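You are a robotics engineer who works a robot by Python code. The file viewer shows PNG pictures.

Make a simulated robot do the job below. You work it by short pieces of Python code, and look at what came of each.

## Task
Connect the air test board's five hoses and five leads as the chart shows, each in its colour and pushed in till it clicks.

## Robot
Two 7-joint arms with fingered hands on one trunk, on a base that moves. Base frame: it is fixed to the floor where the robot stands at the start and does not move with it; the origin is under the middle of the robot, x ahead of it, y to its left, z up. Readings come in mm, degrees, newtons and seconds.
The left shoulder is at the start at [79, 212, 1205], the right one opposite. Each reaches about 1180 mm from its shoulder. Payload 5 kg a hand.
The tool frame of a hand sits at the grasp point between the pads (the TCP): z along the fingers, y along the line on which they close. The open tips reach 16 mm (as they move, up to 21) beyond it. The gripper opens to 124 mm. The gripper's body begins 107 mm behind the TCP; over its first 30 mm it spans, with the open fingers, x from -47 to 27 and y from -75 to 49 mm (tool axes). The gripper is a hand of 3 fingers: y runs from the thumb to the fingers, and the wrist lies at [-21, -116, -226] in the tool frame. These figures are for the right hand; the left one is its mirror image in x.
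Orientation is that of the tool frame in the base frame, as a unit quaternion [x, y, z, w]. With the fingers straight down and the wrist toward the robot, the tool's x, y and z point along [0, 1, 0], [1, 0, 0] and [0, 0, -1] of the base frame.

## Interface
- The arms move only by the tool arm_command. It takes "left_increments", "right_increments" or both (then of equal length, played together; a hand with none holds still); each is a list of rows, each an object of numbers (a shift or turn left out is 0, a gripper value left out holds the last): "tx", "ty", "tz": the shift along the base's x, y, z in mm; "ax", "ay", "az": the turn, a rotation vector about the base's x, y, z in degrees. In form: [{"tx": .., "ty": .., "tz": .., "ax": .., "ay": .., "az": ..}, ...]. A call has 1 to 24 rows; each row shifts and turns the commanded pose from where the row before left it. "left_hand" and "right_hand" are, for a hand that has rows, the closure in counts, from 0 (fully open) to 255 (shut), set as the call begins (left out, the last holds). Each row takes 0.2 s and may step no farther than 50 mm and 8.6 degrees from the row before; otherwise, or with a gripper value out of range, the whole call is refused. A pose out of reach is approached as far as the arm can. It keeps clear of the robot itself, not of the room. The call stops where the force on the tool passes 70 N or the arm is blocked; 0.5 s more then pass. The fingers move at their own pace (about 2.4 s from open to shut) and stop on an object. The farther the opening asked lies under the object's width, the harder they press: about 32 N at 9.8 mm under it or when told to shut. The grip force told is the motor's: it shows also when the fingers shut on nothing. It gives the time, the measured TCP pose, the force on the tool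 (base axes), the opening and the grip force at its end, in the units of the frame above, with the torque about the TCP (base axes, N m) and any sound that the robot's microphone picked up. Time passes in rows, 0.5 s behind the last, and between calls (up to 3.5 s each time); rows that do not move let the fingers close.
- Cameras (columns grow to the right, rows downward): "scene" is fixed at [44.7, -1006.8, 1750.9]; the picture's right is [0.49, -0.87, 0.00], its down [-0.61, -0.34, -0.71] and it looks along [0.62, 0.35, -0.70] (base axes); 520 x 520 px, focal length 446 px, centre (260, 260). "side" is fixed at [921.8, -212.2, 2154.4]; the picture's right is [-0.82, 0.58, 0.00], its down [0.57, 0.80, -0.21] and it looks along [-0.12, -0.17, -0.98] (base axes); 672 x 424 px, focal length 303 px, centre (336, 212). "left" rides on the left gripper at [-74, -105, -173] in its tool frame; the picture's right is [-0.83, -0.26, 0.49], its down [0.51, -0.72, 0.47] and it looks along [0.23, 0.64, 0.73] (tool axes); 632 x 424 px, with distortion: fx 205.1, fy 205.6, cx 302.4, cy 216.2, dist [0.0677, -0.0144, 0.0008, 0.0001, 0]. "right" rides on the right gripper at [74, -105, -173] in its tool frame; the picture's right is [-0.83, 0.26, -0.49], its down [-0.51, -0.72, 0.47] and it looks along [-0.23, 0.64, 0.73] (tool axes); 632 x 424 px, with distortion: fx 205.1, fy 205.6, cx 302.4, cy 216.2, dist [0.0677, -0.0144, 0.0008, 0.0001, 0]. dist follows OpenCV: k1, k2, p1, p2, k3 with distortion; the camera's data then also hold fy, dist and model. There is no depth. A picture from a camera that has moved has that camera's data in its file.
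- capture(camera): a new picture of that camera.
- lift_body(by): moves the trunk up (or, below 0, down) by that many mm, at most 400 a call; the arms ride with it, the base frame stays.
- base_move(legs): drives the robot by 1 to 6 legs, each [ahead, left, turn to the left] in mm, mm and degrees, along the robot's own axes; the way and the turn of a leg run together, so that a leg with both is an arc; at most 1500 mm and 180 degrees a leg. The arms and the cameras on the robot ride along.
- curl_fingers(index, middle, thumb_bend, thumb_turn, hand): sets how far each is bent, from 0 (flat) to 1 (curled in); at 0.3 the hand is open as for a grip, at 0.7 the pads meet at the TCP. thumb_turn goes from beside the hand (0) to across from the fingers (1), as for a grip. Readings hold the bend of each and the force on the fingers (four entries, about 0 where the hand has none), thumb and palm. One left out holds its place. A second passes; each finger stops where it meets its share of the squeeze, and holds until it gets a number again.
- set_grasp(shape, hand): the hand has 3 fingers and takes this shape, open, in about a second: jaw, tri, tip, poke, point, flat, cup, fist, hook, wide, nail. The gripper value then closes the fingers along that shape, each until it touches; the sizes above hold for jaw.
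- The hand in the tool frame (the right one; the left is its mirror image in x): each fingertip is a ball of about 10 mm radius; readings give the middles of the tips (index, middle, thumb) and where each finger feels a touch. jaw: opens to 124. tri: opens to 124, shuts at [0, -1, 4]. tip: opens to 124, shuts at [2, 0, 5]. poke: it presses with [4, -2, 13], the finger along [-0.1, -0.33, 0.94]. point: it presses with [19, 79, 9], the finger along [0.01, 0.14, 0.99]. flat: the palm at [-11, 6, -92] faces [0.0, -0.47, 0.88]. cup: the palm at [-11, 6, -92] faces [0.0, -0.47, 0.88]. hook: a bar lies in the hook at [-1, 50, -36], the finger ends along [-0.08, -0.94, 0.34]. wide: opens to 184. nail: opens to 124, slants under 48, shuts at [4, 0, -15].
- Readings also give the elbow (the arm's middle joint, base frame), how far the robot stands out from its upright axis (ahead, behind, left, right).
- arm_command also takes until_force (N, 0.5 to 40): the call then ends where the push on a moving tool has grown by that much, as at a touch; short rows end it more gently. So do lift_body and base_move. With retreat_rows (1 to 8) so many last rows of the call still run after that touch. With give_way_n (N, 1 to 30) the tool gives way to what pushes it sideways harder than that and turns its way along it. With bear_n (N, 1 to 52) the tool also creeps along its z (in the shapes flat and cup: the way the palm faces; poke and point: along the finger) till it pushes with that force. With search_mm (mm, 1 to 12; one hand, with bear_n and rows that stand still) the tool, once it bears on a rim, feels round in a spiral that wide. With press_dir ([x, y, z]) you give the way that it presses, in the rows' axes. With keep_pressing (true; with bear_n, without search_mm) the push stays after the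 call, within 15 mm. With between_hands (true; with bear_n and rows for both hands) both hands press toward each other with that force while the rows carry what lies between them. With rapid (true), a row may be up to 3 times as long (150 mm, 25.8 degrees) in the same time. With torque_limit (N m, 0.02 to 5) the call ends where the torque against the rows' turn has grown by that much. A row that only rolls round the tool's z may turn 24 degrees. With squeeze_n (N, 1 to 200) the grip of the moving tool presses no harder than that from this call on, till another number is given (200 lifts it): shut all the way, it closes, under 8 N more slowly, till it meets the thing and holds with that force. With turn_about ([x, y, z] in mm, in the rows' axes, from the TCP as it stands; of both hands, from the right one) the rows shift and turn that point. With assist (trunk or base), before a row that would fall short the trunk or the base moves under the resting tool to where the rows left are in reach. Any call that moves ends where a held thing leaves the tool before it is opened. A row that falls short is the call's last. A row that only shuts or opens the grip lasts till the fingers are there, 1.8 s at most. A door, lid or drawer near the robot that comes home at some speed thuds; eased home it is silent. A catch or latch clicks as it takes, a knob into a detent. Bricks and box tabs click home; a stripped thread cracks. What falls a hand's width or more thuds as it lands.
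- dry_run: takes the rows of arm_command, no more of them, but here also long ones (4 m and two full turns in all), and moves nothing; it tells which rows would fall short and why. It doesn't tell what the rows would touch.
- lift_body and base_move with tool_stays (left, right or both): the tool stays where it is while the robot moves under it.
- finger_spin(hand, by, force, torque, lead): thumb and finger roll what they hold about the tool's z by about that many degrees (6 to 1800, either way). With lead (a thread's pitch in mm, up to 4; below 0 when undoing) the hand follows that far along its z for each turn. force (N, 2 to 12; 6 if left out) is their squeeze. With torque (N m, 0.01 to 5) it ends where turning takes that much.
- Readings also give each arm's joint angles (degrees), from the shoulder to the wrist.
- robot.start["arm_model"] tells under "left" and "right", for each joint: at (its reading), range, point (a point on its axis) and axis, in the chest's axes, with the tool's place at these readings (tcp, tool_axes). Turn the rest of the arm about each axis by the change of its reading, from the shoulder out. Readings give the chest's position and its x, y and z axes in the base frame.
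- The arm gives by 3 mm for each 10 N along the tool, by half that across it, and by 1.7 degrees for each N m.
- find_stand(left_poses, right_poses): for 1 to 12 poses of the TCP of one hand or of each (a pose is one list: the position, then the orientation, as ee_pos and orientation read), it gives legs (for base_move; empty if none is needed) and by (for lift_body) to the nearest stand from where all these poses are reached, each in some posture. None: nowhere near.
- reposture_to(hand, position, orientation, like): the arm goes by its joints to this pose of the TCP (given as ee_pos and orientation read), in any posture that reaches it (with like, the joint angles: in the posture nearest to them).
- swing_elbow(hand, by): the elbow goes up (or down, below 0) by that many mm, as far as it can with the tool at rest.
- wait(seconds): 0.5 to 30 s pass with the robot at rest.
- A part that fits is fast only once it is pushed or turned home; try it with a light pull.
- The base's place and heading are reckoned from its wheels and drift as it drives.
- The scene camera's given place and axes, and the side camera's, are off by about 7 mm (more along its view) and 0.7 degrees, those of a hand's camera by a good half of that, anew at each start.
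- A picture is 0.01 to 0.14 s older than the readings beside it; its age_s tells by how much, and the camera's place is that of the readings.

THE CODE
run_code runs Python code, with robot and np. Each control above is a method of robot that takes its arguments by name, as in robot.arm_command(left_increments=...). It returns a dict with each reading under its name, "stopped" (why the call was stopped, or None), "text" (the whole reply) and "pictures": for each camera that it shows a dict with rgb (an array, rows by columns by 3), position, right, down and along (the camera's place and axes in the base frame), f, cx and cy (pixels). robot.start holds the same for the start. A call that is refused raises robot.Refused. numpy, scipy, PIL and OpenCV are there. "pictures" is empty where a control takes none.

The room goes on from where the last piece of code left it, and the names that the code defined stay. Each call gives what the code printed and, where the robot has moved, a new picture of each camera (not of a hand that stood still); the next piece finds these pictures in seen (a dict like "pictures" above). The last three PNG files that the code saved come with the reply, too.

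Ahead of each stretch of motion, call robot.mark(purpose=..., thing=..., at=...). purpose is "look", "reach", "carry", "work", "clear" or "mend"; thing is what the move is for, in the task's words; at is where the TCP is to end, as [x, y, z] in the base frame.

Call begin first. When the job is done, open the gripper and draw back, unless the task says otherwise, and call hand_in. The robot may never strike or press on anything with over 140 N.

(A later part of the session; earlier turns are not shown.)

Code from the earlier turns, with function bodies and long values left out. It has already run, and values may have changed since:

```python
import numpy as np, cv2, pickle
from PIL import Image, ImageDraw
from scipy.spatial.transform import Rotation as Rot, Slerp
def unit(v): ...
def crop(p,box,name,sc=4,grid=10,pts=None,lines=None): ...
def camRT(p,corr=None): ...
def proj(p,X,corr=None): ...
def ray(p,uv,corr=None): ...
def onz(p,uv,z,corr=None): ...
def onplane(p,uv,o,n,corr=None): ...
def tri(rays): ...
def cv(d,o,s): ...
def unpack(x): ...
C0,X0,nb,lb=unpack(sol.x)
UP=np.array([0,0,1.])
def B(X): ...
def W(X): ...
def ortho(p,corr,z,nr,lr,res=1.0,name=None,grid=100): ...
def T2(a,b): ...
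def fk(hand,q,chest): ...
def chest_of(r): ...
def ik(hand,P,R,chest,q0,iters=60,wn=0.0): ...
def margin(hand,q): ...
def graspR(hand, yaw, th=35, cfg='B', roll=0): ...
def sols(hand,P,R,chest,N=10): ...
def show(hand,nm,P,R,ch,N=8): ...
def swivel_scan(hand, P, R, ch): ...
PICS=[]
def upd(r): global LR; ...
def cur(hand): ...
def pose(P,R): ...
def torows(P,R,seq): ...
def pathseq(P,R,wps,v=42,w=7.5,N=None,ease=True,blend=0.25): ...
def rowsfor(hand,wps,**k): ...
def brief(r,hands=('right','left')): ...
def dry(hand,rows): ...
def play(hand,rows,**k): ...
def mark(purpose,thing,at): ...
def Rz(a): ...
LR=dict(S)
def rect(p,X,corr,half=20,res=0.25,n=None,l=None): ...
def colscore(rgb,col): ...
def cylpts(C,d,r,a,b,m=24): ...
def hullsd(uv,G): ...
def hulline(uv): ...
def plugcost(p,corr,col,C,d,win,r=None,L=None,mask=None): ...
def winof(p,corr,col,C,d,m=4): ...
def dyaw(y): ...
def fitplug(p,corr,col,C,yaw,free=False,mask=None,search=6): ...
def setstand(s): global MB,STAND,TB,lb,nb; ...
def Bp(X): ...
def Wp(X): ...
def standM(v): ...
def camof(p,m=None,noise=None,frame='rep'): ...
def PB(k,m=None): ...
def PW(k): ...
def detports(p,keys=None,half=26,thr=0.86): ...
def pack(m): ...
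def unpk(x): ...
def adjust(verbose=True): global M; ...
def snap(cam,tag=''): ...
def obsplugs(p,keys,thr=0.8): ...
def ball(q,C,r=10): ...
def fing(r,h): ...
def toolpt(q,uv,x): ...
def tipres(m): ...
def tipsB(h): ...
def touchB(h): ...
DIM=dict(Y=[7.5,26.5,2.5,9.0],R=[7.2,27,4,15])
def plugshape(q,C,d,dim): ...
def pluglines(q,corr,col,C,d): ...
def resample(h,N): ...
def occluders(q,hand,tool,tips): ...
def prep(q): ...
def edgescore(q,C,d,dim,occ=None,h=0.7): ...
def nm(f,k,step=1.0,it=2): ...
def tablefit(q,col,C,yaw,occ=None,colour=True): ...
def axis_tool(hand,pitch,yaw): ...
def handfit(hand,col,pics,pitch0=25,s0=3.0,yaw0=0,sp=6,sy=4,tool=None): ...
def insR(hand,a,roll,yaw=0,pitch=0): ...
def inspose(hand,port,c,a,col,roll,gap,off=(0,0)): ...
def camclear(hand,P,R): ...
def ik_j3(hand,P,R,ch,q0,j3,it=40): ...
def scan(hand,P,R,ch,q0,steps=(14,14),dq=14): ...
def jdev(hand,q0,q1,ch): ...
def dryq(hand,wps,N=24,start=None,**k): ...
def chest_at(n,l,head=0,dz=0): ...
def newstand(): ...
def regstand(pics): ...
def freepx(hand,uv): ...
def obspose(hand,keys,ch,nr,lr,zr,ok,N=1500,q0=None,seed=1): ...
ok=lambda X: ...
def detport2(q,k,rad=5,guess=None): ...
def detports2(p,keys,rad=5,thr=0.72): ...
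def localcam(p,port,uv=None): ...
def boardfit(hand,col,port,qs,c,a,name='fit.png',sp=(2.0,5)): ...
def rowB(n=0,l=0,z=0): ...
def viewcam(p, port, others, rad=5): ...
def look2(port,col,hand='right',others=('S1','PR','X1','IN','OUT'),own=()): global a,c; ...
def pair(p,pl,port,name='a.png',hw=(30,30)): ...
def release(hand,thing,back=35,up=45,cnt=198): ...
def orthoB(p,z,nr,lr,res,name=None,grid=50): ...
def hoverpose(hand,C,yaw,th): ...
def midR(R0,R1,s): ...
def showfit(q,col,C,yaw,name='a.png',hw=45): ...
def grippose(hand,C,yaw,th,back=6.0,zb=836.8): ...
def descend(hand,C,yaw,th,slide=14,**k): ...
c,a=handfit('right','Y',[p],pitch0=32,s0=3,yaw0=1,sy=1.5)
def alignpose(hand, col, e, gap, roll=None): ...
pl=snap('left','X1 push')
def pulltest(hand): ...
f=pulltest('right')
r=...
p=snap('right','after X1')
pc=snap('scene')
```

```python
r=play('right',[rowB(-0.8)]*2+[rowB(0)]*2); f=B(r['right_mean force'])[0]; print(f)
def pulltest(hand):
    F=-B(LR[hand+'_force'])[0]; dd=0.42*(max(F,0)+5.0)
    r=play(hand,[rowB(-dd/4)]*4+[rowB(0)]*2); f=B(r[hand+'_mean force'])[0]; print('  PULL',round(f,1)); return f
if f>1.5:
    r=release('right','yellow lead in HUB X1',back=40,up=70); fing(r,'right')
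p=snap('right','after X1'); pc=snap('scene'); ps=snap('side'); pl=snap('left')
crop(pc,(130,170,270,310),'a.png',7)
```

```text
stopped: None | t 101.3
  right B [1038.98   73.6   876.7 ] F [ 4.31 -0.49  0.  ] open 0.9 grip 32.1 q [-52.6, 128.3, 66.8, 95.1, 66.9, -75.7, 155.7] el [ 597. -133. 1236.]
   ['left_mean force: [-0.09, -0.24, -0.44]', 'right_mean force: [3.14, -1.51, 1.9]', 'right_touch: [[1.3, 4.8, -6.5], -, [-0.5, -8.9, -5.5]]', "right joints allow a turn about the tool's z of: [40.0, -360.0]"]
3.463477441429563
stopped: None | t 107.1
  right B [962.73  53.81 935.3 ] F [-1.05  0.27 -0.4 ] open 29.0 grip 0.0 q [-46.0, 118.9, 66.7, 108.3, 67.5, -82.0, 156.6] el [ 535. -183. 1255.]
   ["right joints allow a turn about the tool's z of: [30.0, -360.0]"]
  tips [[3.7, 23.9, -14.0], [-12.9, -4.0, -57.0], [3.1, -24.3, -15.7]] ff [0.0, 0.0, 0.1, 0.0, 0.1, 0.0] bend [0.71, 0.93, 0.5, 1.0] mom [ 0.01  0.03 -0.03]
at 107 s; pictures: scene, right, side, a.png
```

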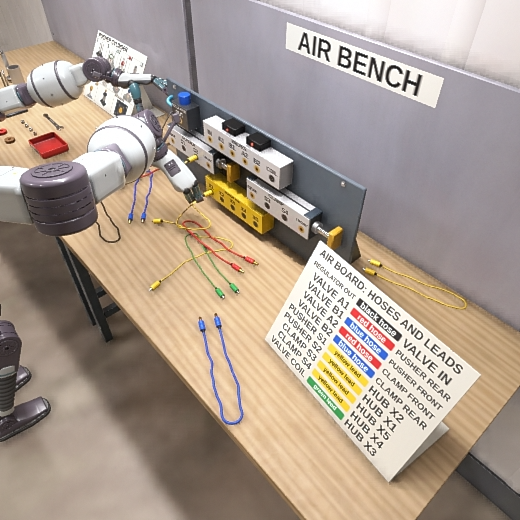

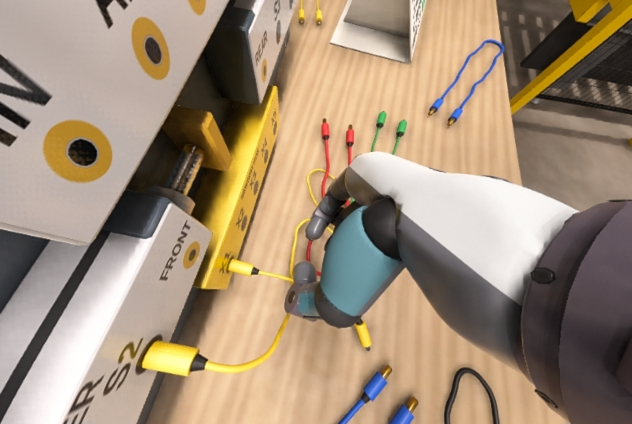

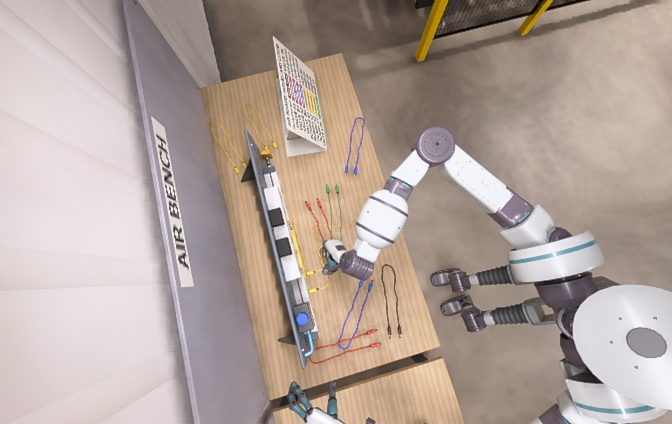

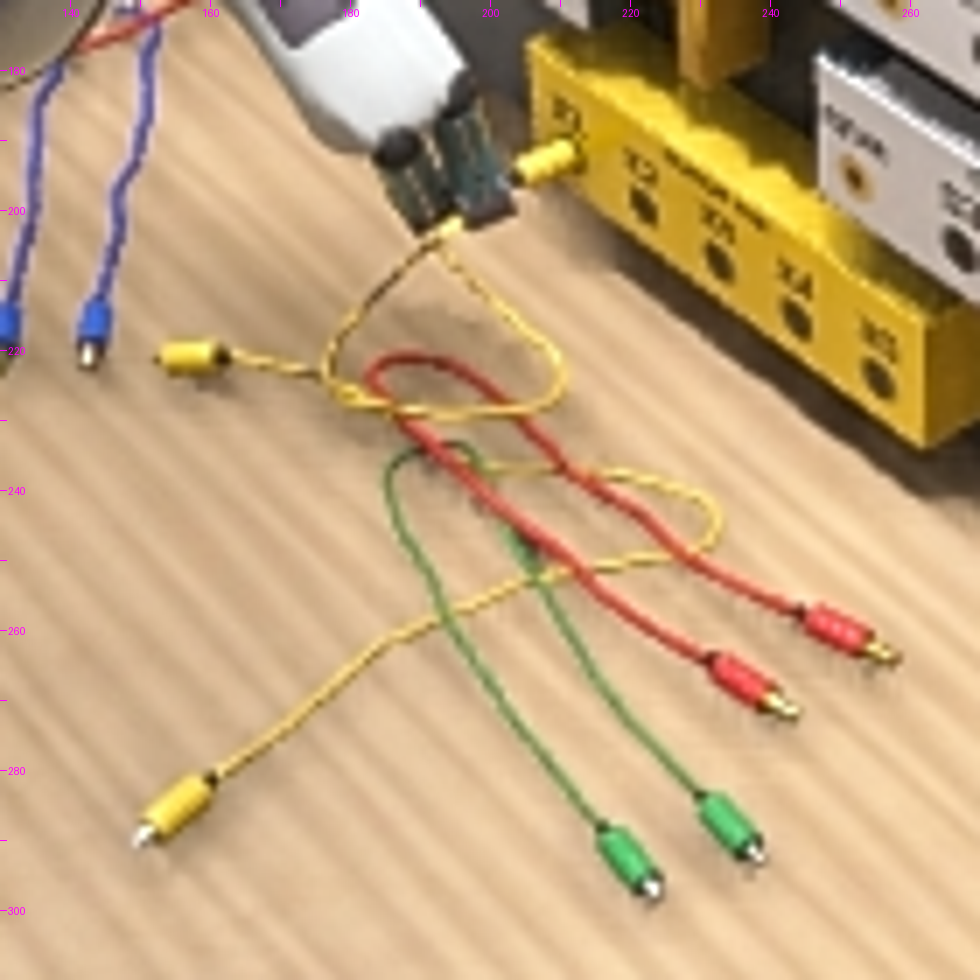

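```python
def hover(hand,col,C,yaw,th,via=(),check=(),thing='',cnt=None):
    Ph,Rh=hoverpose(hand,C,yaw,th); P,R=cur(hand)
    wps=[(Wp(w[:3]),(midR(R,Rh,w[3]) if np.ndim(w[3])==0 else w[3])) for w in via]+[(Ph,Rh)]
    t=dryq(hand,wps+[(Ph-UP*62+48*dyaw(yaw),Rh)]+list(check)); print(t)
    if 'every' not in t: return None
    mark('reach',thing,C)
    r=play(hand,rowsfor(hand,wps,v=42,w=8),**({hand+'_hand':cnt} if cnt else {}))
    p=snap(hand,'hover'); q=camof(p); oc=occluders(q,hand,cur(hand),LR[hand+'_fingertips'])
    C,y_,s=fitplug(q,None,col,C,yaw,search=12); C,y_,s=tablefit(q,col,C,y_,oc,colour=False); print('plug',Bp(C),round(y_,1),round(s)); showfit(q,col,C,y_); return C,y_
Cb,yb,s=fitplug(camof(pc),None,'Y',Wp([865,113,827.5]),120); print(Bp(Cb),yb,s)
Cb2,yb2,s=fitplug(camof(p),None,'Y',Cb,yb); print(Bp(Cb2),yb2,s)
aa=axis_tool('right',32,-3); Pi,Ri=inspose('right','S1',c,aa,'Y',25,-12); Rh=graspR('right',yb,40)
res=hover('right','Y',(Cb+Cb2)/2,(yb+yb2)/2,40,via=[(900,50,975,0.45)],check=[(Wp([880,170,960]),midR(Rh,Ri,0.5)),(Pi-60*nb,Ri),(Pi,Ri)],thing='second yellow lead')
```

```text
[862.79 110.8  827.5 ] 138.79972318602964 0.8927439916298515
[858.75 112.61 827.5 ] 117.7094505870715 0.9474700131626194
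every row is in reach
stopped: None | t 111.4
  right B [889.55  84.2  884.6 ] F [-0.38  0.18 -0.4 ] open 29.1 grip 0.0 q [-60.5, 112.3, 70.0, 85.8, 149.3, -54.5, -35.1] el [ 491. -209. 1194.]
   ["right joints allow a turn about the tool's z of: [190.0, -30.0]"]
plug [859.81 110.86 827.5 ] 130.0 135
at 111 s; pictures: scene, right, side, a.png
```

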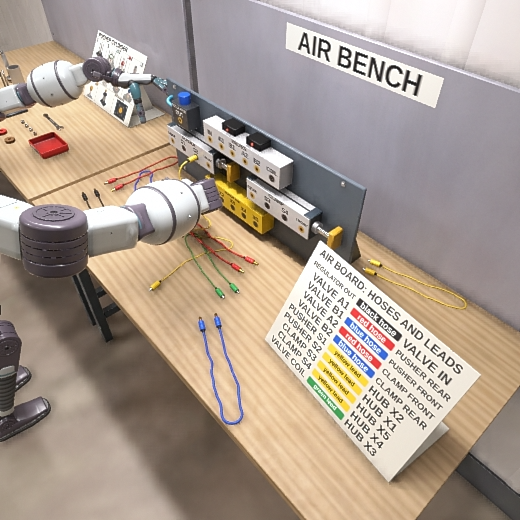

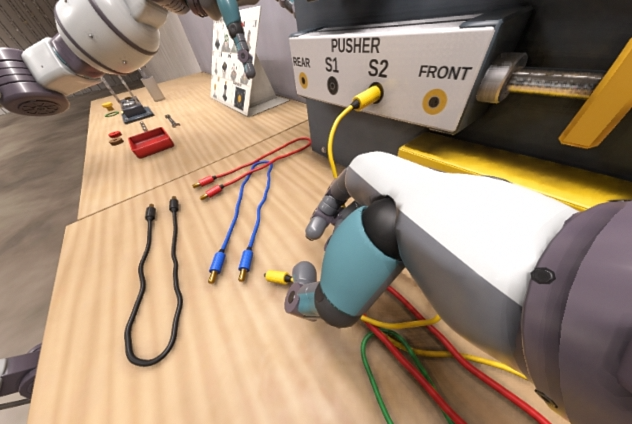

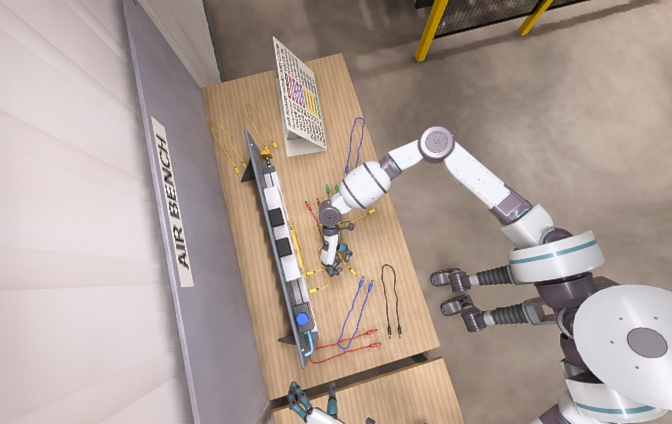

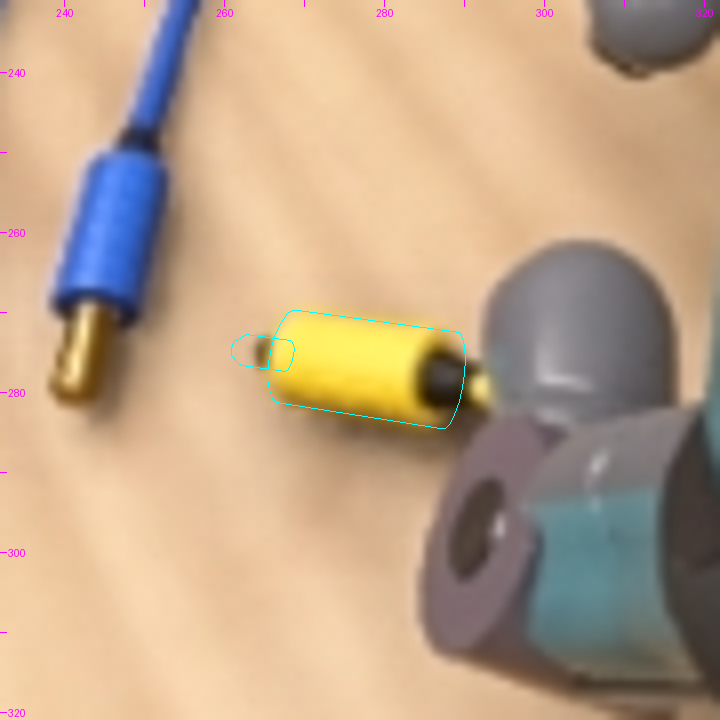

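```python
def fit3d(col,pics,C,yaw,pitch=0,name='a.png',occs=None):
    qs=[prep(camof(k)) for k in pics]; occs=occs or [occluders(q_,k['cam'],k['tool'],k['tips']) if k['cam'] in('left','right') else None for q_,k in zip(qs,pics)]
    def geo(x):
        pt=np.radians(pitch+3*x[4]); return C+x[:3],dyaw(yaw+3*x[3])*np.cos(pt)-UP*np.sin(pt)
    def offs(x,j): return np.zeros(3) if j==0 else camRT(qs[j])[0][:,:2]@x[3+2*j:5+2*j]
    def f(x):
        C_,d_=geo(x); return -sum(edgescore(q_,C_+offs(x,j),d_,DIM[col],o) for j,(q_,o) in enumerate(zip(qs,occs)))+3*(x[5:]**2).sum()/1.5**2
    k=3+2*len(qs); best=max(((lambda r_,x0:(r_[1],tuple(r_[0]+x0)))(nm(lambda x:f(x+x0),k,1.0,3),x0) for x0 in (np.zeros(k),np.eye(k)[2]*3+np.eye(k)[4]*2,-np.eye(k)[2]*2-np.eye(k)[4]*2)))
    x=np.array(best[1]); C_,d_=geo(x); ims=[]
    for j,q_ in enumerate(qs):
        u=proj(q_,C_); hw=int(max(12,34*q_['f']/((C_-camRT(q_)[1])@q_['along']))); ims.append(np.array(crop(q_,(int(u[0])-hw,int(u[1])-hw,int(u[0])+hw,int(u[1])+hw),None,225/hw,lines=pluglines(q_,None,col,C_+offs(x,j),d_)).resize((450,450))))
    Image.fromarray(np.hstack(ims)).save(name); print('plug',Bp(C_),'yaw %.1f nose down %.1f'%(yaw+3*x[3],pitch+3*x[4]),x[5:],round(best[0])); return C_,yaw+3*x[3],pitch+3*x[4]
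ph=PICS[-1]; pprev=[k for k in PICS if k['tag']=='after X1' and k['cam']=='right'][-1]
Cb,yb,pb=fit3d('Y',[ph,pprev,pc],Wp([858,109,833]),126,20)
```

```text
plug [859.47 110.56 828.58] yaw 122.1 nose down 15.9 [-0.    1.33  1.8  -1.43] 494
at 111 s; pictures: a.png
```

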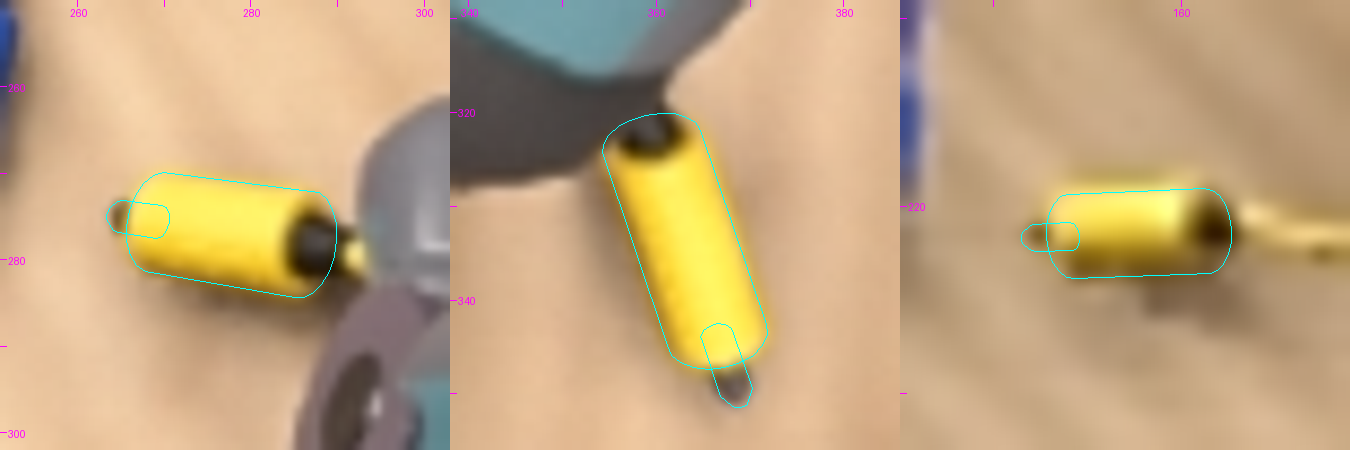

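```python
def grippose(hand,C,yaw,th,back=6.0,up=8.4,pt=0):
    d=dyaw(yaw); Rp=Rot.from_rotvec(np.cross(UP,d)*np.radians(pt)).as_matrix(); R=Rp@graspR(hand,yaw,th); sx=1 if hand=='right' else -1
    b=C+Rp@(-back*d+up*UP); return b-R@np.array([sx*4.2,-2.0,-14.8]),R
def shut(hand,col,sq=8,p0=38):
    global c,a
    r=play(hand,[dict(tz=0)]*2,**{hand+'_hand':255},squeeze_n=sq); fing(r,hand); print('  tips',tipsB(hand),'touch',touchB(hand))
    p=snap(hand,'shut'); c,a=handfit(hand,col,[p],pitch0=p0,s0=3,sp=1.5)
q=camof(ph); Cb=onz(q,proj(q,Cb),831.3); print(Bp(Cb))
Pg,Rg=descend('right',Cb,123.5,40,pt=17); print(tipsB('right'))
p=snap('right','at plug'); q=camof(p); dd=dyaw(122)*np.cos(.3)-UP*np.sin(.3)
crop(p,(265,220,345,300),'a.png',8,lines=pluglines(q,None,'Y',Cb,dd))
```

```text
[859.21 108.89 831.3 ]
stopped: None | t 114.6
  right B [865.28 117.52 826.  ] F [-0.87  0.65  0.  ] open 29.1 grip 0.1 q [-51.7, 110.4, 56.2, 101.9, 126.8, -31.8, -21.6] el [ 474. -218. 1220.]
   ["right joints allow a turn about the tool's z of: [10.0, -160.0]"]
  off [1.95 0.68 0.18]
[[884.6, 121.2, 840.3], [879.6, 78.9, 873.3], [845.3, 93.2, 841.7]]
at 115 s; pictures: scene, right, side, a.png
```

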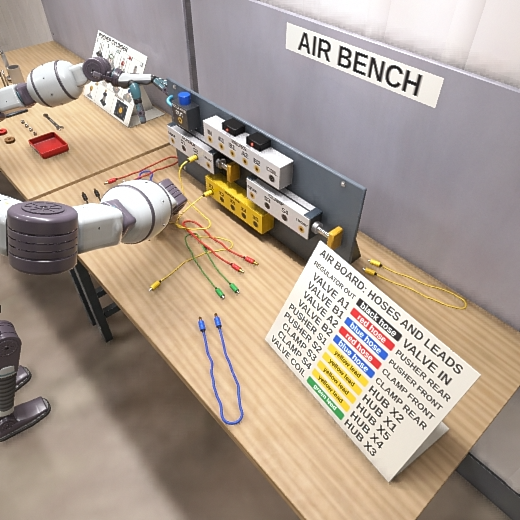

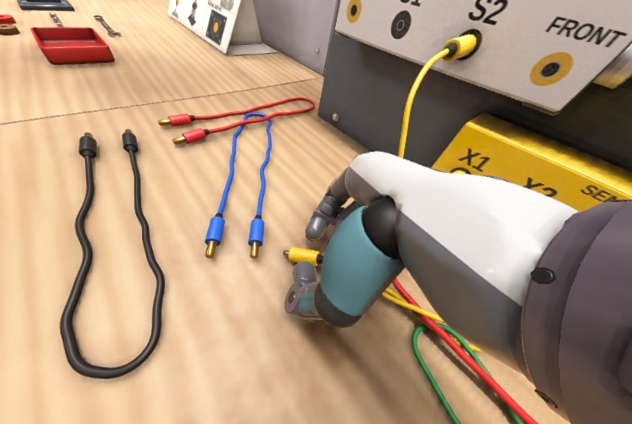

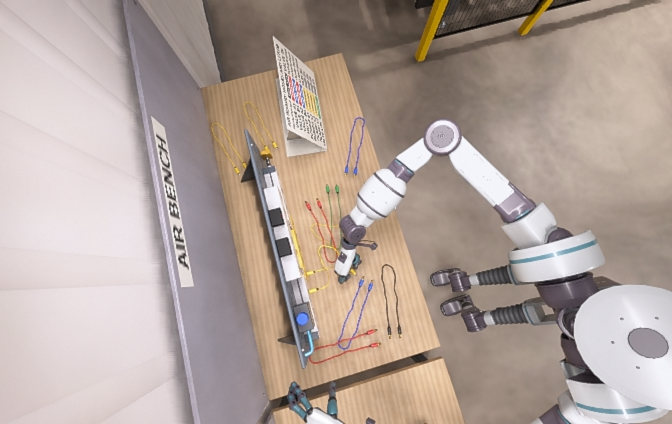

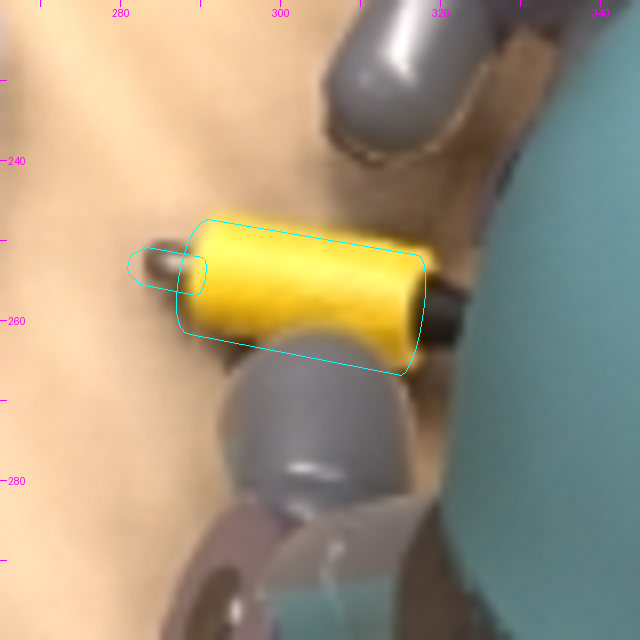

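```python
shut('right','Y',9,41)
```

```text
stopped: None | t 116.7
  right B [865.22 117.4  825.6 ] F [ 0.09  0.03 -0.5 ] open 5.4 grip 9.2 q [-51.7, 110.4, 56.2, 101.9, 126.8, -31.8, -21.7] el [ 474. -215. 1216.]
   ['left_mean force: [-0.09, 0.03, 0.13]', 'right_mean force: [-0.18, -0.11, 0.02]', 'right_touch: [[-0.4, 3.4, -5.9], -, [-1.6, -9.9, -7.1]]', "right joints allow a turn about the tool's z of: [10.0, -160.0]"]
  tips [[5.5, 11.0, -14.0], [-11.3, -4.2, -66.2], [1.6, -17.8, -16.3]] ff [7.6, 0.1, 0.0, 0.0, 7.8, 0.1] bend [0.74, 0.98, 0.5, 1.0] mom [-0.02 -0.02 -0.02]
  tips [[872.9, 115.2, 840.6], [880.6, 76.9, 882.0], [851.6, 95.3, 841.3]] touch [[867.9, 109.1, 830.9], None, [857.7, 100.3, 831.5]]
in hand: centre [ 3.24 -3.37 -4.87] pitch 40.1 yaw 0.8 s 3.8 dy,de [-0.32  1.11] camoff [] score 267
at 117 s; pictures: scene, right, side, fit.png
```

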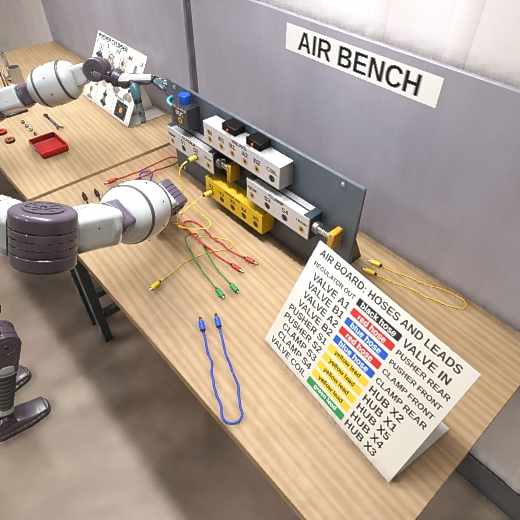

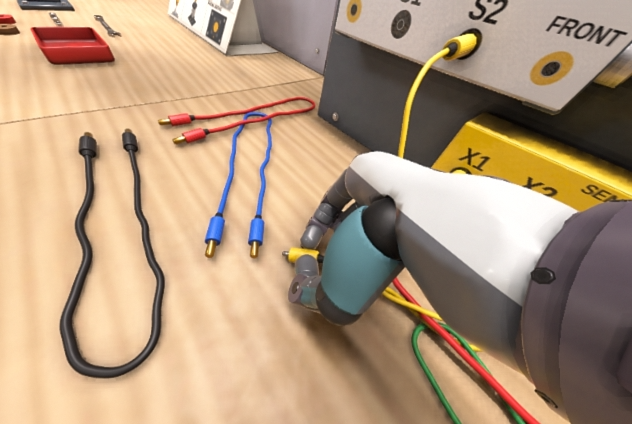

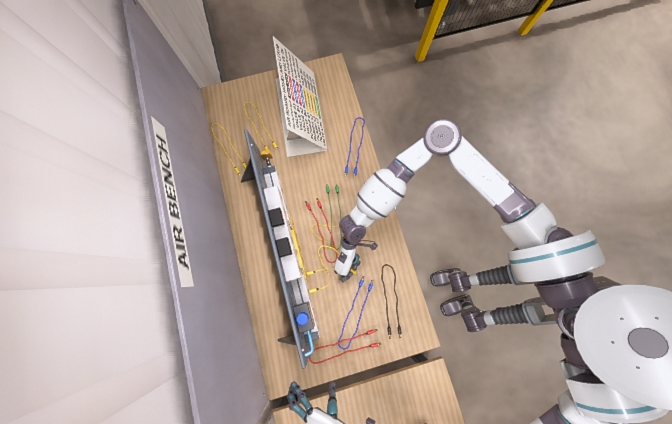

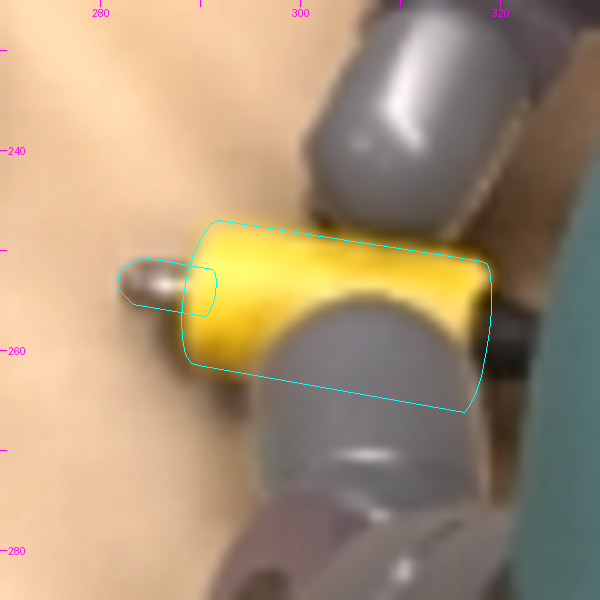

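```python
lib8=r'''
DONE=globals().get('DONE',['S2','X1'])
def handballs(hand,op):
    sx=1 if hand=='right' else -1
    I=[((6,11+12*op,-13.5),9),((7,31+12*op,-19.5),10.5),((8,51+10*op,-45),11.5),((17,39,-100),13)]
    Mi=[((-13,-4,-68+11*op),9),((-14,-5+9*op,-46+8*op),10.5),((-16,22+9*op,-42),11.5),((-16,39,-100),13)]
    T=[((3,-17-8*op,-16),10.5),((3,-42-8*op,-26),14),((0,-50-5*op,-65),15),((0,-52,-95),24)]
    out=[]
    for nm_,ch_ in (('index',I),('middle',Mi),('thumb',T),('palm',[((-3,25,-105),33),((-8,-40,-140),36),((-18,-95,-200),42)]),('cam',[((77,-113,-182),19),((77,-113,-182.1),19)])):
        for (p0,r0),(p1,r1) in zip(ch_,ch_[1:]):
            for s in np.linspace(0,1,6): out.append((nm_,(np.array(p0)*(1-s)+np.array(p1)*s)*[sx,1,1],r0*(1-s)+r1*s))
    return [o[0] for o in out],np.array([o[1] for o in out]),np.array([o[2] for o in out])
BOX=dict(plate=((1100,1112),(-475,342),(820,1158)),valves=((1050,1100),(-255,78),(1058,1128)),sol=((1058,1100),(-195,5),(1128,1148)),reg=((1050,1100),(167,243),(1052,1128)),knob=((1056,1094),(186,224),(1128,1160)),pusher=((1050,1100),(45,295),(958,1028)),clamp=((1050,1100),(-365,-115),(958,1028)),hub=((1050,1100),(-185,95),(855,925)),pad2=((1055,1095),(-445,-365),(960,1025)),table=((600,1325),(-942,495),(700,820)),wall=((1325,1400),(-942,900),(700,1700)))
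def boxd(X,b):
    lo=np.array([v[0] for v in b]); hi=np.array([v[1] for v in b]); return np.linalg.norm(np.maximum(0,np.maximum(lo-X,X-hi)),axis=-1)
def clearance(hand,P,R,op=0,skip=(),k=3):
    nm_,X,r=handballs(hand,op); X=Bp(P+X@R.T); out=[]
    for b in BOX:
        d=boxd(X,BOX[b])-r; out.append((round(d.min(),1),b,nm_[d.argmin()]))
    for p_ in DONE:
        if p_ in skip: continue
        A=PB(p_); t=np.clip(A[0]-X[:,0],0,30); d=np.linalg.norm(X-(A-t[:,None]*[1,0,0]),axis=1)-r-7.5; out.append((round(d.min(),1),p_,nm_[d.argmin()]))
    return [(float(a),b,c) for a,b,c in sorted(out)[:k]]
def rolls(hand,port,col,c,a,rs=(-10,0,10,20,30,40)):
    for ro in rs:
        P,R=inspose(hand,port,c,a,col,ro,-DIM[col][3]-3); print('roll',ro,'shut',clearance(hand,P,R,0),'open',clearance(hand,P,R,0.7,k=2))
'''
exec(lib8); open('lib8.py','w').write(lib8)
aa=axis_tool('right',35,-1); rolls('right','S1','Y',c,aa)
P,R=cur('right')
for ro in (0,8):
    Pi,Ri=inspose('right','S1',c,aa,'Y',ro,22)
    wps=[(P+UP*35,R),(Wp([890,190,950]),midR(R,Ri,0.55)),(Pi-30*nb+5*lb,Ri),(Pi,Ri)]
    print(ro,dryq('right',wps+[(Pi+40*nb,Ri)]))
```

```text
roll -10 shut [(4.9, 'pusher', 'index'), (25.1, 'S2', 'index'), (28.2, 'reg', 'index')] open [(5.1, 'pusher', 'index'), (19.1, 'S2', 'index')]
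roll 0 shut [(4.9, 'pusher', 'index'), (17.4, 'S2', 'index'), (32.7, 'reg', 'index')] open [(5.1, 'pusher', 'index'), (11.8, 'S2', 'index')]
roll 10 shut [(4.9, 'pusher', 'index'), (8.1, 'S2', 'index'), (32.4, 'reg', 'thumb')] open [(2.7, 'S2', 'index'), (5.1, 'pusher', 'index')]
roll 20 shut [(-2.4, 'S2', 'index'), (4.9, 'pusher', 'index'), (29.1, 'reg', 'thumb')] open [(-7.6, 'S2', 'index'), (5.1, 'pusher', 'index')]
roll 30 shut [(-12.3, 'S2', 'index'), (4.9, 'pusher', 'index'), (26.2, 'reg', 'thumb')] open [(-17.6, 'S2', 'index'), (5.1, 'pusher', 'index')]
roll 40 shut [(-13.1, 'S2', 'index'), (4.9, 'pusher', 'index'), (24.4, 'reg', 'thumb')] open [(-12.3, 'S2', 'index'), (5.1, 'pusher', 'index')]
0 every row is in reach
8 every row is in reach
at 117 s; pictures: scene, side
```

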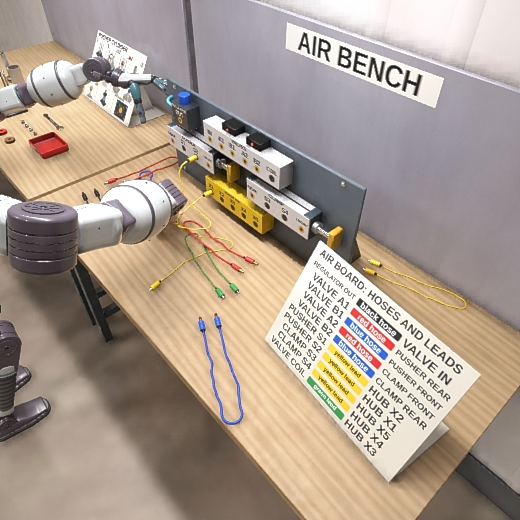

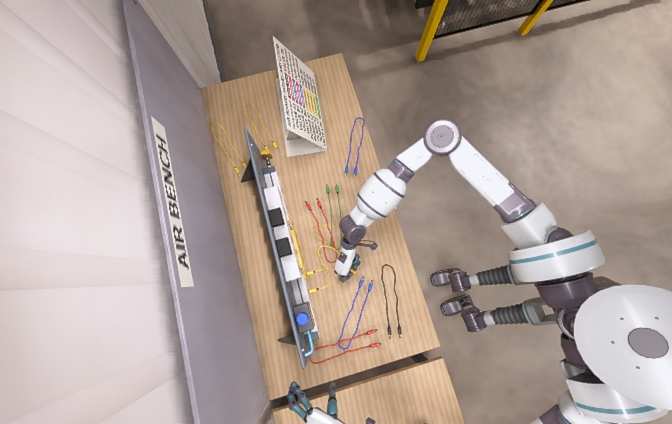

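```python
Pi,Ri=inspose('right','S1',c,aa,'Y',6,22)
wps=[(P+UP*35,R),(Wp([890,190,950]),midR(R,Ri,0.55)),(Pi-30*nb+5*lb,Ri),(Pi,Ri)]
mark('carry','second yellow lead to PUSHER S1',Pi)
r=play('right',rowsfor('right',wps,v=26,w=7.5)); fing(r,'right')
a=aa; e=look2('S1','Y',others=('PR','OUT','IN'),own=('PR','PF'))
```

```text
stopped: None | t 121.5
  right B [1005.71  210.64  973.9 ] F [-0.14 -1.11  0.2 ] open 4.6 grip 9.2 q [-52.6, 138.2, 74.4, 108.8, 53.3, -99.4, 171.7] el [ 657.  -72. 1248.]
   ['right_touch: [[-0.2, 4.0, -5.8], -, [0.9, -9.7, -8.3]]', "right joints allow a turn about the tool's z of: [10.0, -360.0]"]
  tips [[6.5, 11.2, -13.3], [-11.9, -2.6, -70.8], [1.9, -17.3, -16.0]] ff [8.0, 0.0, 0.1, 0.1, 8.8, 0.0] bend [0.74, 1.0, 0.5, 1.0] mom [-0.02 -0.04  0.03]
   right shift [ 0.66  0.04 -0.07] {'S1': [0.0, -0.0], 'PR': [-0.1, 0.1], 'PF': [-0.0, 0.1]}
   left shift [2.19 0.27 0.58] {'S1': [-0.0, 0.0], 'PR': [-0.1, -0.0], 'OUT': [0.2, 0.1], 'IN': [0.3, 0.0]}
tip - port (n,l,z) [-23.38   0.36   6.53] aim left 0.3 up 18.2 | in hand [ 3.68 -3.21 -4.92] pitch 16.3 yaw -3.1 score 472
at 122 s; pictures: scene, right, side, fit.png
```

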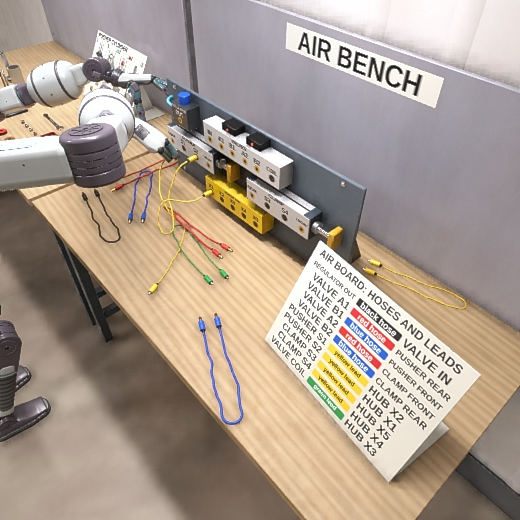

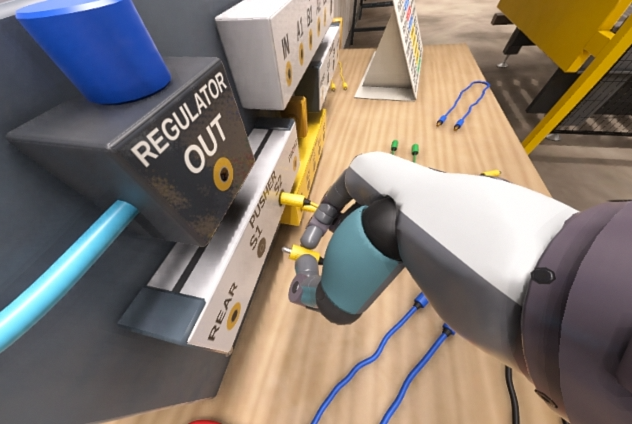

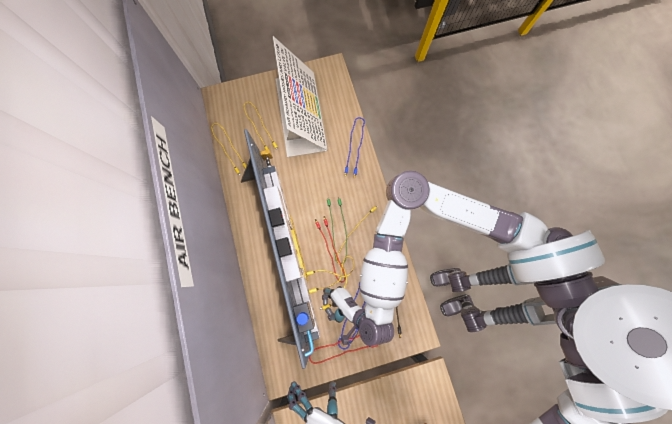

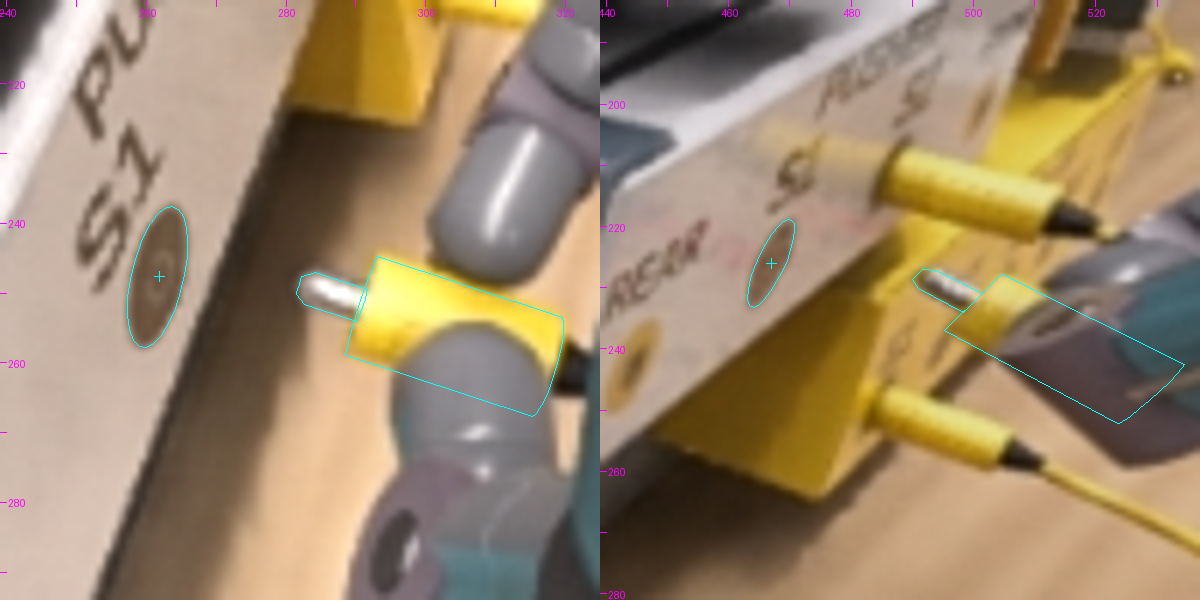

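```python
P2,R2=alignpose('right','Y',e,6,6); print(clearance('right',P2+19*nb,R2,0,k=5))
t=dryq('right',[(P2,R2),(P2+24*nb,R2)]); print(t)
if 'every' in t:
    mark('work','second yellow lead into PUSHER S1',P2+15*nb)
    r=play('right',rowsfor('right',[(P2,R2)],v=7,w=4.5),until_force=4); fing(r,'right')
    e=look2('S1','Y',others=('PR','OUT','IN'),own=('PR','PF'))
```

```text
[(0.9, 'pusher', 'thumb'), (12.7, 'reg', 'thumb'), (14.1, 'S2', 'index'), (22.5, 'plate', 'cam'), (30.2, 'knob', 'palm')]
every row is in reach
stopped: None | t 126.6
  right B [1019.19  209.99  976.1 ] F [-0.67  0.08 -0.1 ] open 5.6 grip 9.2 q [-49.5, 143.1, 73.6, 95.6, 70.6, -100.7, 156.7] el [ 678.  -37. 1272.]
   ['right_touch: [[0.8, 3.5, -6.5], -, [1.6, -10.2, -7.8]]', "right joints allow a turn about the tool's z of: [20.0, -140.0]"]
  tips [[5.8, 10.8, -14.6], [-11.9, -2.6, -70.8], [2.5, -17.2, -15.6]] ff [9.2, 0.0, 0.1, 0.0, 10.0, 0.0] bend [0.74, 1.0, 0.5, 1.0] mom [ 0.02  0.04 -0.01]
no ports in right
   left shift [1.89 0.73 0.18] {'S1': [0.0, -0.1], 'PR': [-0.1, 0.2], 'OUT': [0.1, 0.6], 'IN': [0.4, -0.1]}
tip - port (n,l,z) [-6.83 -1.57  1.7 ] aim left -2.8 up -2.0 | in hand [ 4.02 -3.42 -6.4 ] pitch 18.2 yaw -0.4 score 431
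at 127 s; pictures: scene, right, side, fit.png
```

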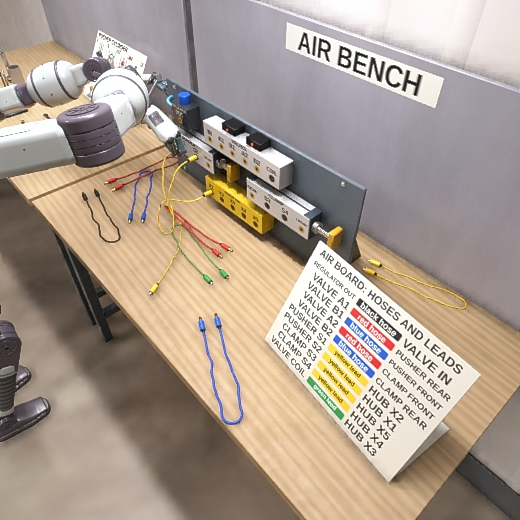

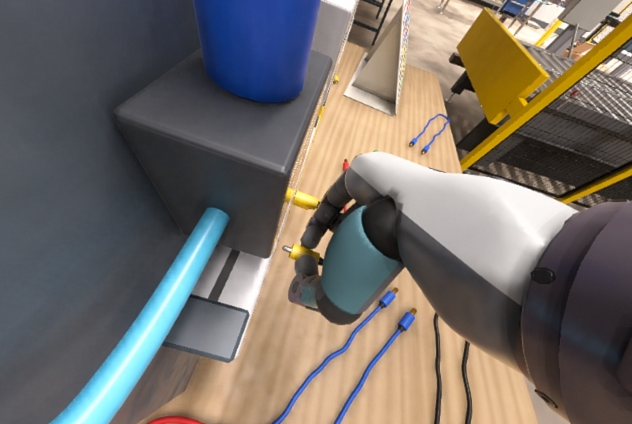

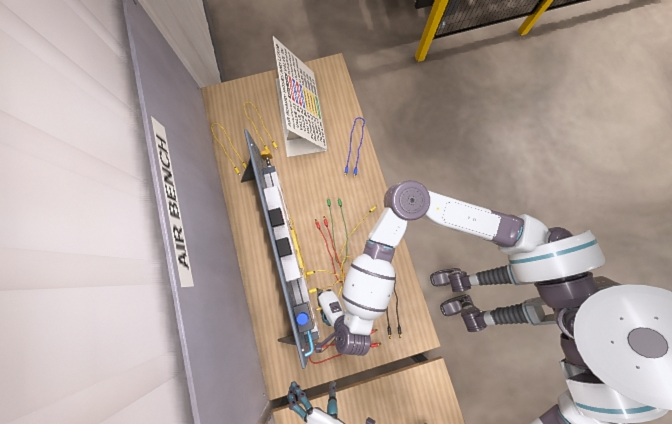

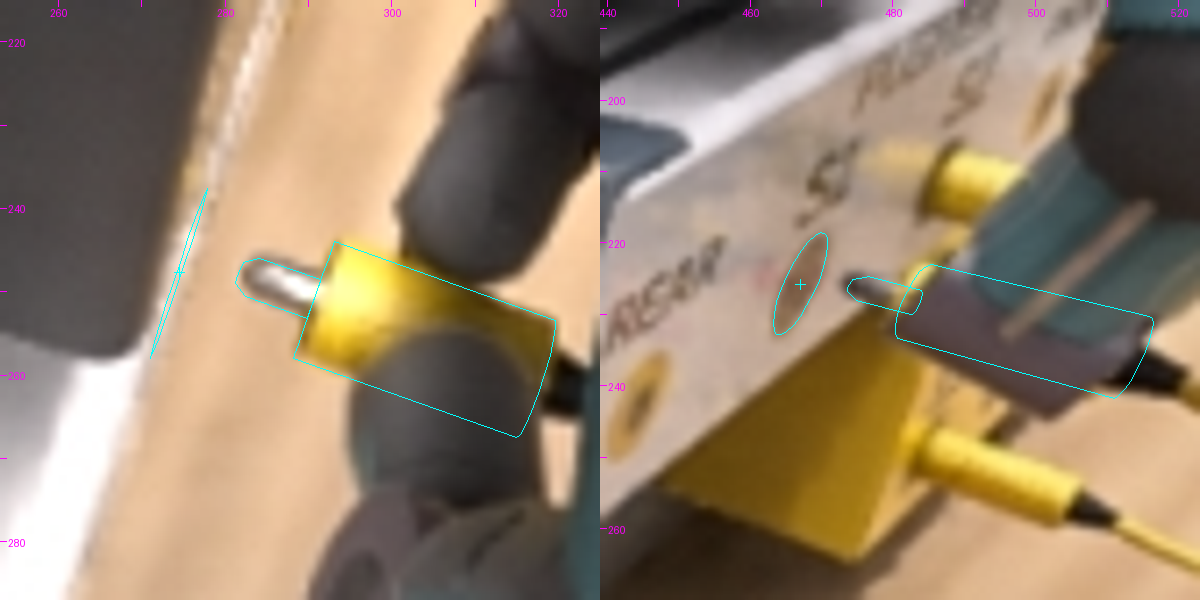

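```python
rows=[rowB(1.5,0.6,-1.2),rowB(1.5,0.6,-1.1),rowB(2),rowB(2)]+[rowB(1.5)]*5
r=play('right',rows,until_force=5); fing(r,'right')
e=look2('S1','Y',others=('PR','OUT','IN'))
```

```text
stopped: stopped in row 9 (right hand): the force on the tool changed by as much as was asked; the commanded pose now lies on the row's line, as far along as the tool got | t 130.2
  right B [1029.41  211.68  972.7 ] F [-0.49  0.78 -1.2 ] open 5.6 grip 8.9 q [-49.7, 144.0, 73.2, 93.9, 70.4, -100.0, 156.0] el [ 679.  -29. 1275.]
   ['right_touch: [[0.1, 3.9, -6.4], -, [1.0, -10.3, -8.3]]', "right joints allow a turn about the tool's z of: [20.0, -140.0]", "stopped in row 9 (right hand): the force on the tool changed by as much as was asked; the commanded pose now lies on the row's line, as far along as the tool got"]
  tips [[5.8, 10.8, -14.6], [-11.9, -2.6, -70.8], [1.8, -17.1, -15.9]] ff [8.6, 0.0, 0.0, 0.0, 10.0, 0.1] bend [0.74, 1.0, 0.5, 1.0] mom [-0.02 -0.03  0.05]
   left shift [1.88 0.82 0.62] {'PR': [0.0, -0.1], 'OUT': [0.1, 0.4]}
tip - port (n,l,z) [ 1.42 -0.46 -1.8 ] aim left -3.8 up -2.0 | in hand [ 2.17 -3.12 -6.86] pitch 18.2 yaw 0.7 score 235
at 130 s; pictures: scene, right, side, fit.png
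```

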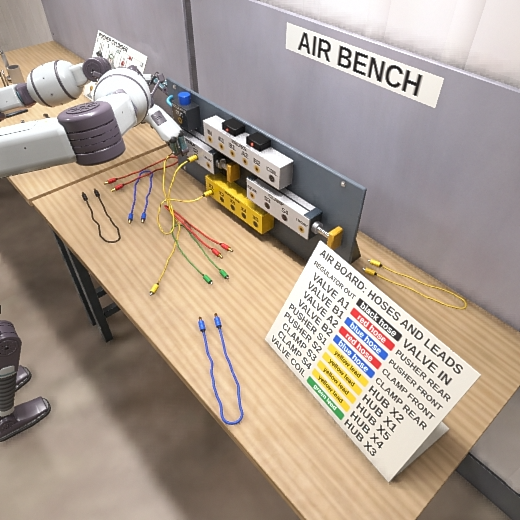

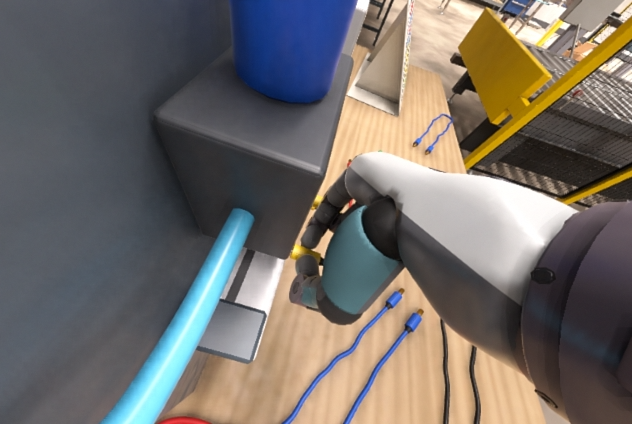

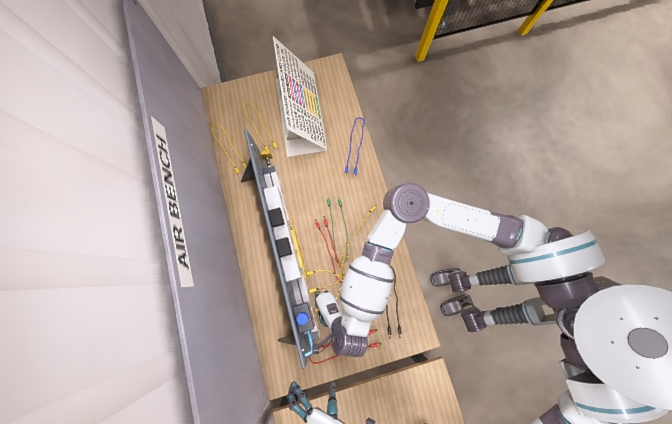

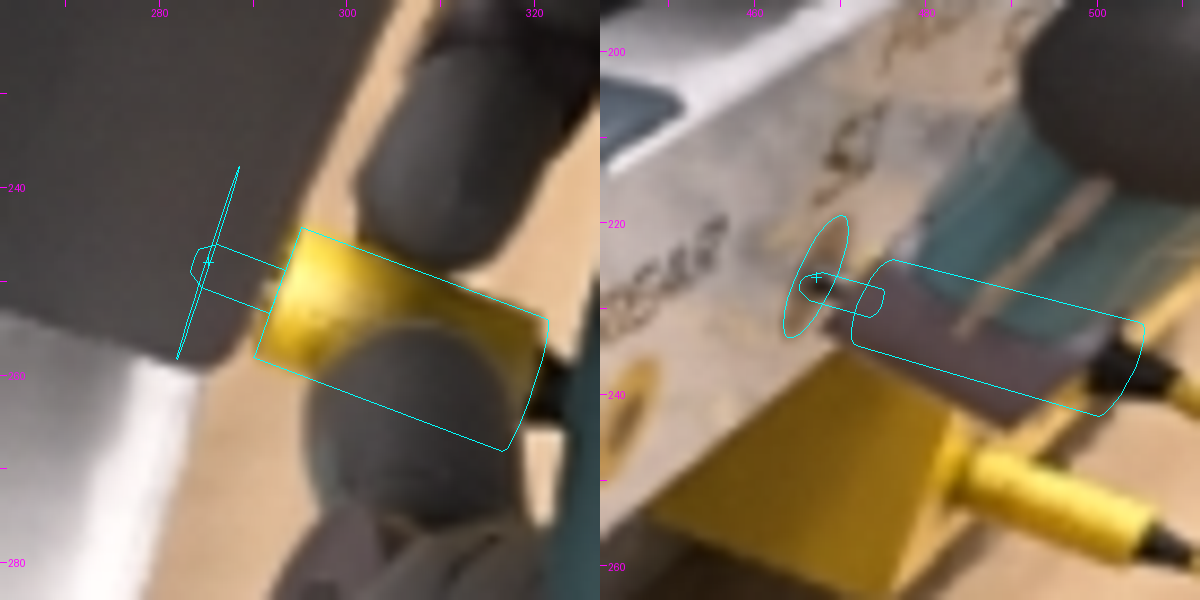

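```python
r=play('right',[rowB(0,-0.4,0.9),rowB(0.8,-0.3,0.3)]+[rowB(1.2)]*11,right_hand=255,squeeze_n=200,until_force=17); fing(r,'right')
p=snap('right','S1 push'); pl=snap('left','S1 push'); pair(p,pl,'S1')
```

```text
stopped: stopped in row 13 (right hand): the force on the tool changed by as much as was asked; the commanded pose now lies on the row's line, as far along as the tool got | t 133.7
  right B [1037.54  211.47  974.3 ] F [-5.13  0.42  0.7 ] open 2.2 grip 31.7 q [-49.6, 144.6, 72.9, 92.4, 70.5, -99.4, 155.1] el [ 680.  -28. 1274.]
   ['right_touch: [[0.0, 3.7, -5.2], -, [-0.4, -11.0, -7.8]]', "right joints allow a turn about the tool's z of: [20.0, -140.0]", 'heard: snap', "stopped in row 13 (right hand): the force on the tool changed by as much as was asked; the commanded pose now lies on the row's line, as far along as the tool got"]
  tips [[6.7, 11.1, -13.6], [-11.9, -2.6, -70.8], [-0.4, -16.8, -16.7]] ff [28.5, 0.0, 0.0, 0.0, 31.1, 0.0] bend [0.74, 1.0, 0.5, 1.0] mom [ 0.   -0.07  0.08]
at 134 s; pictures: scene, right, side, a.png
```

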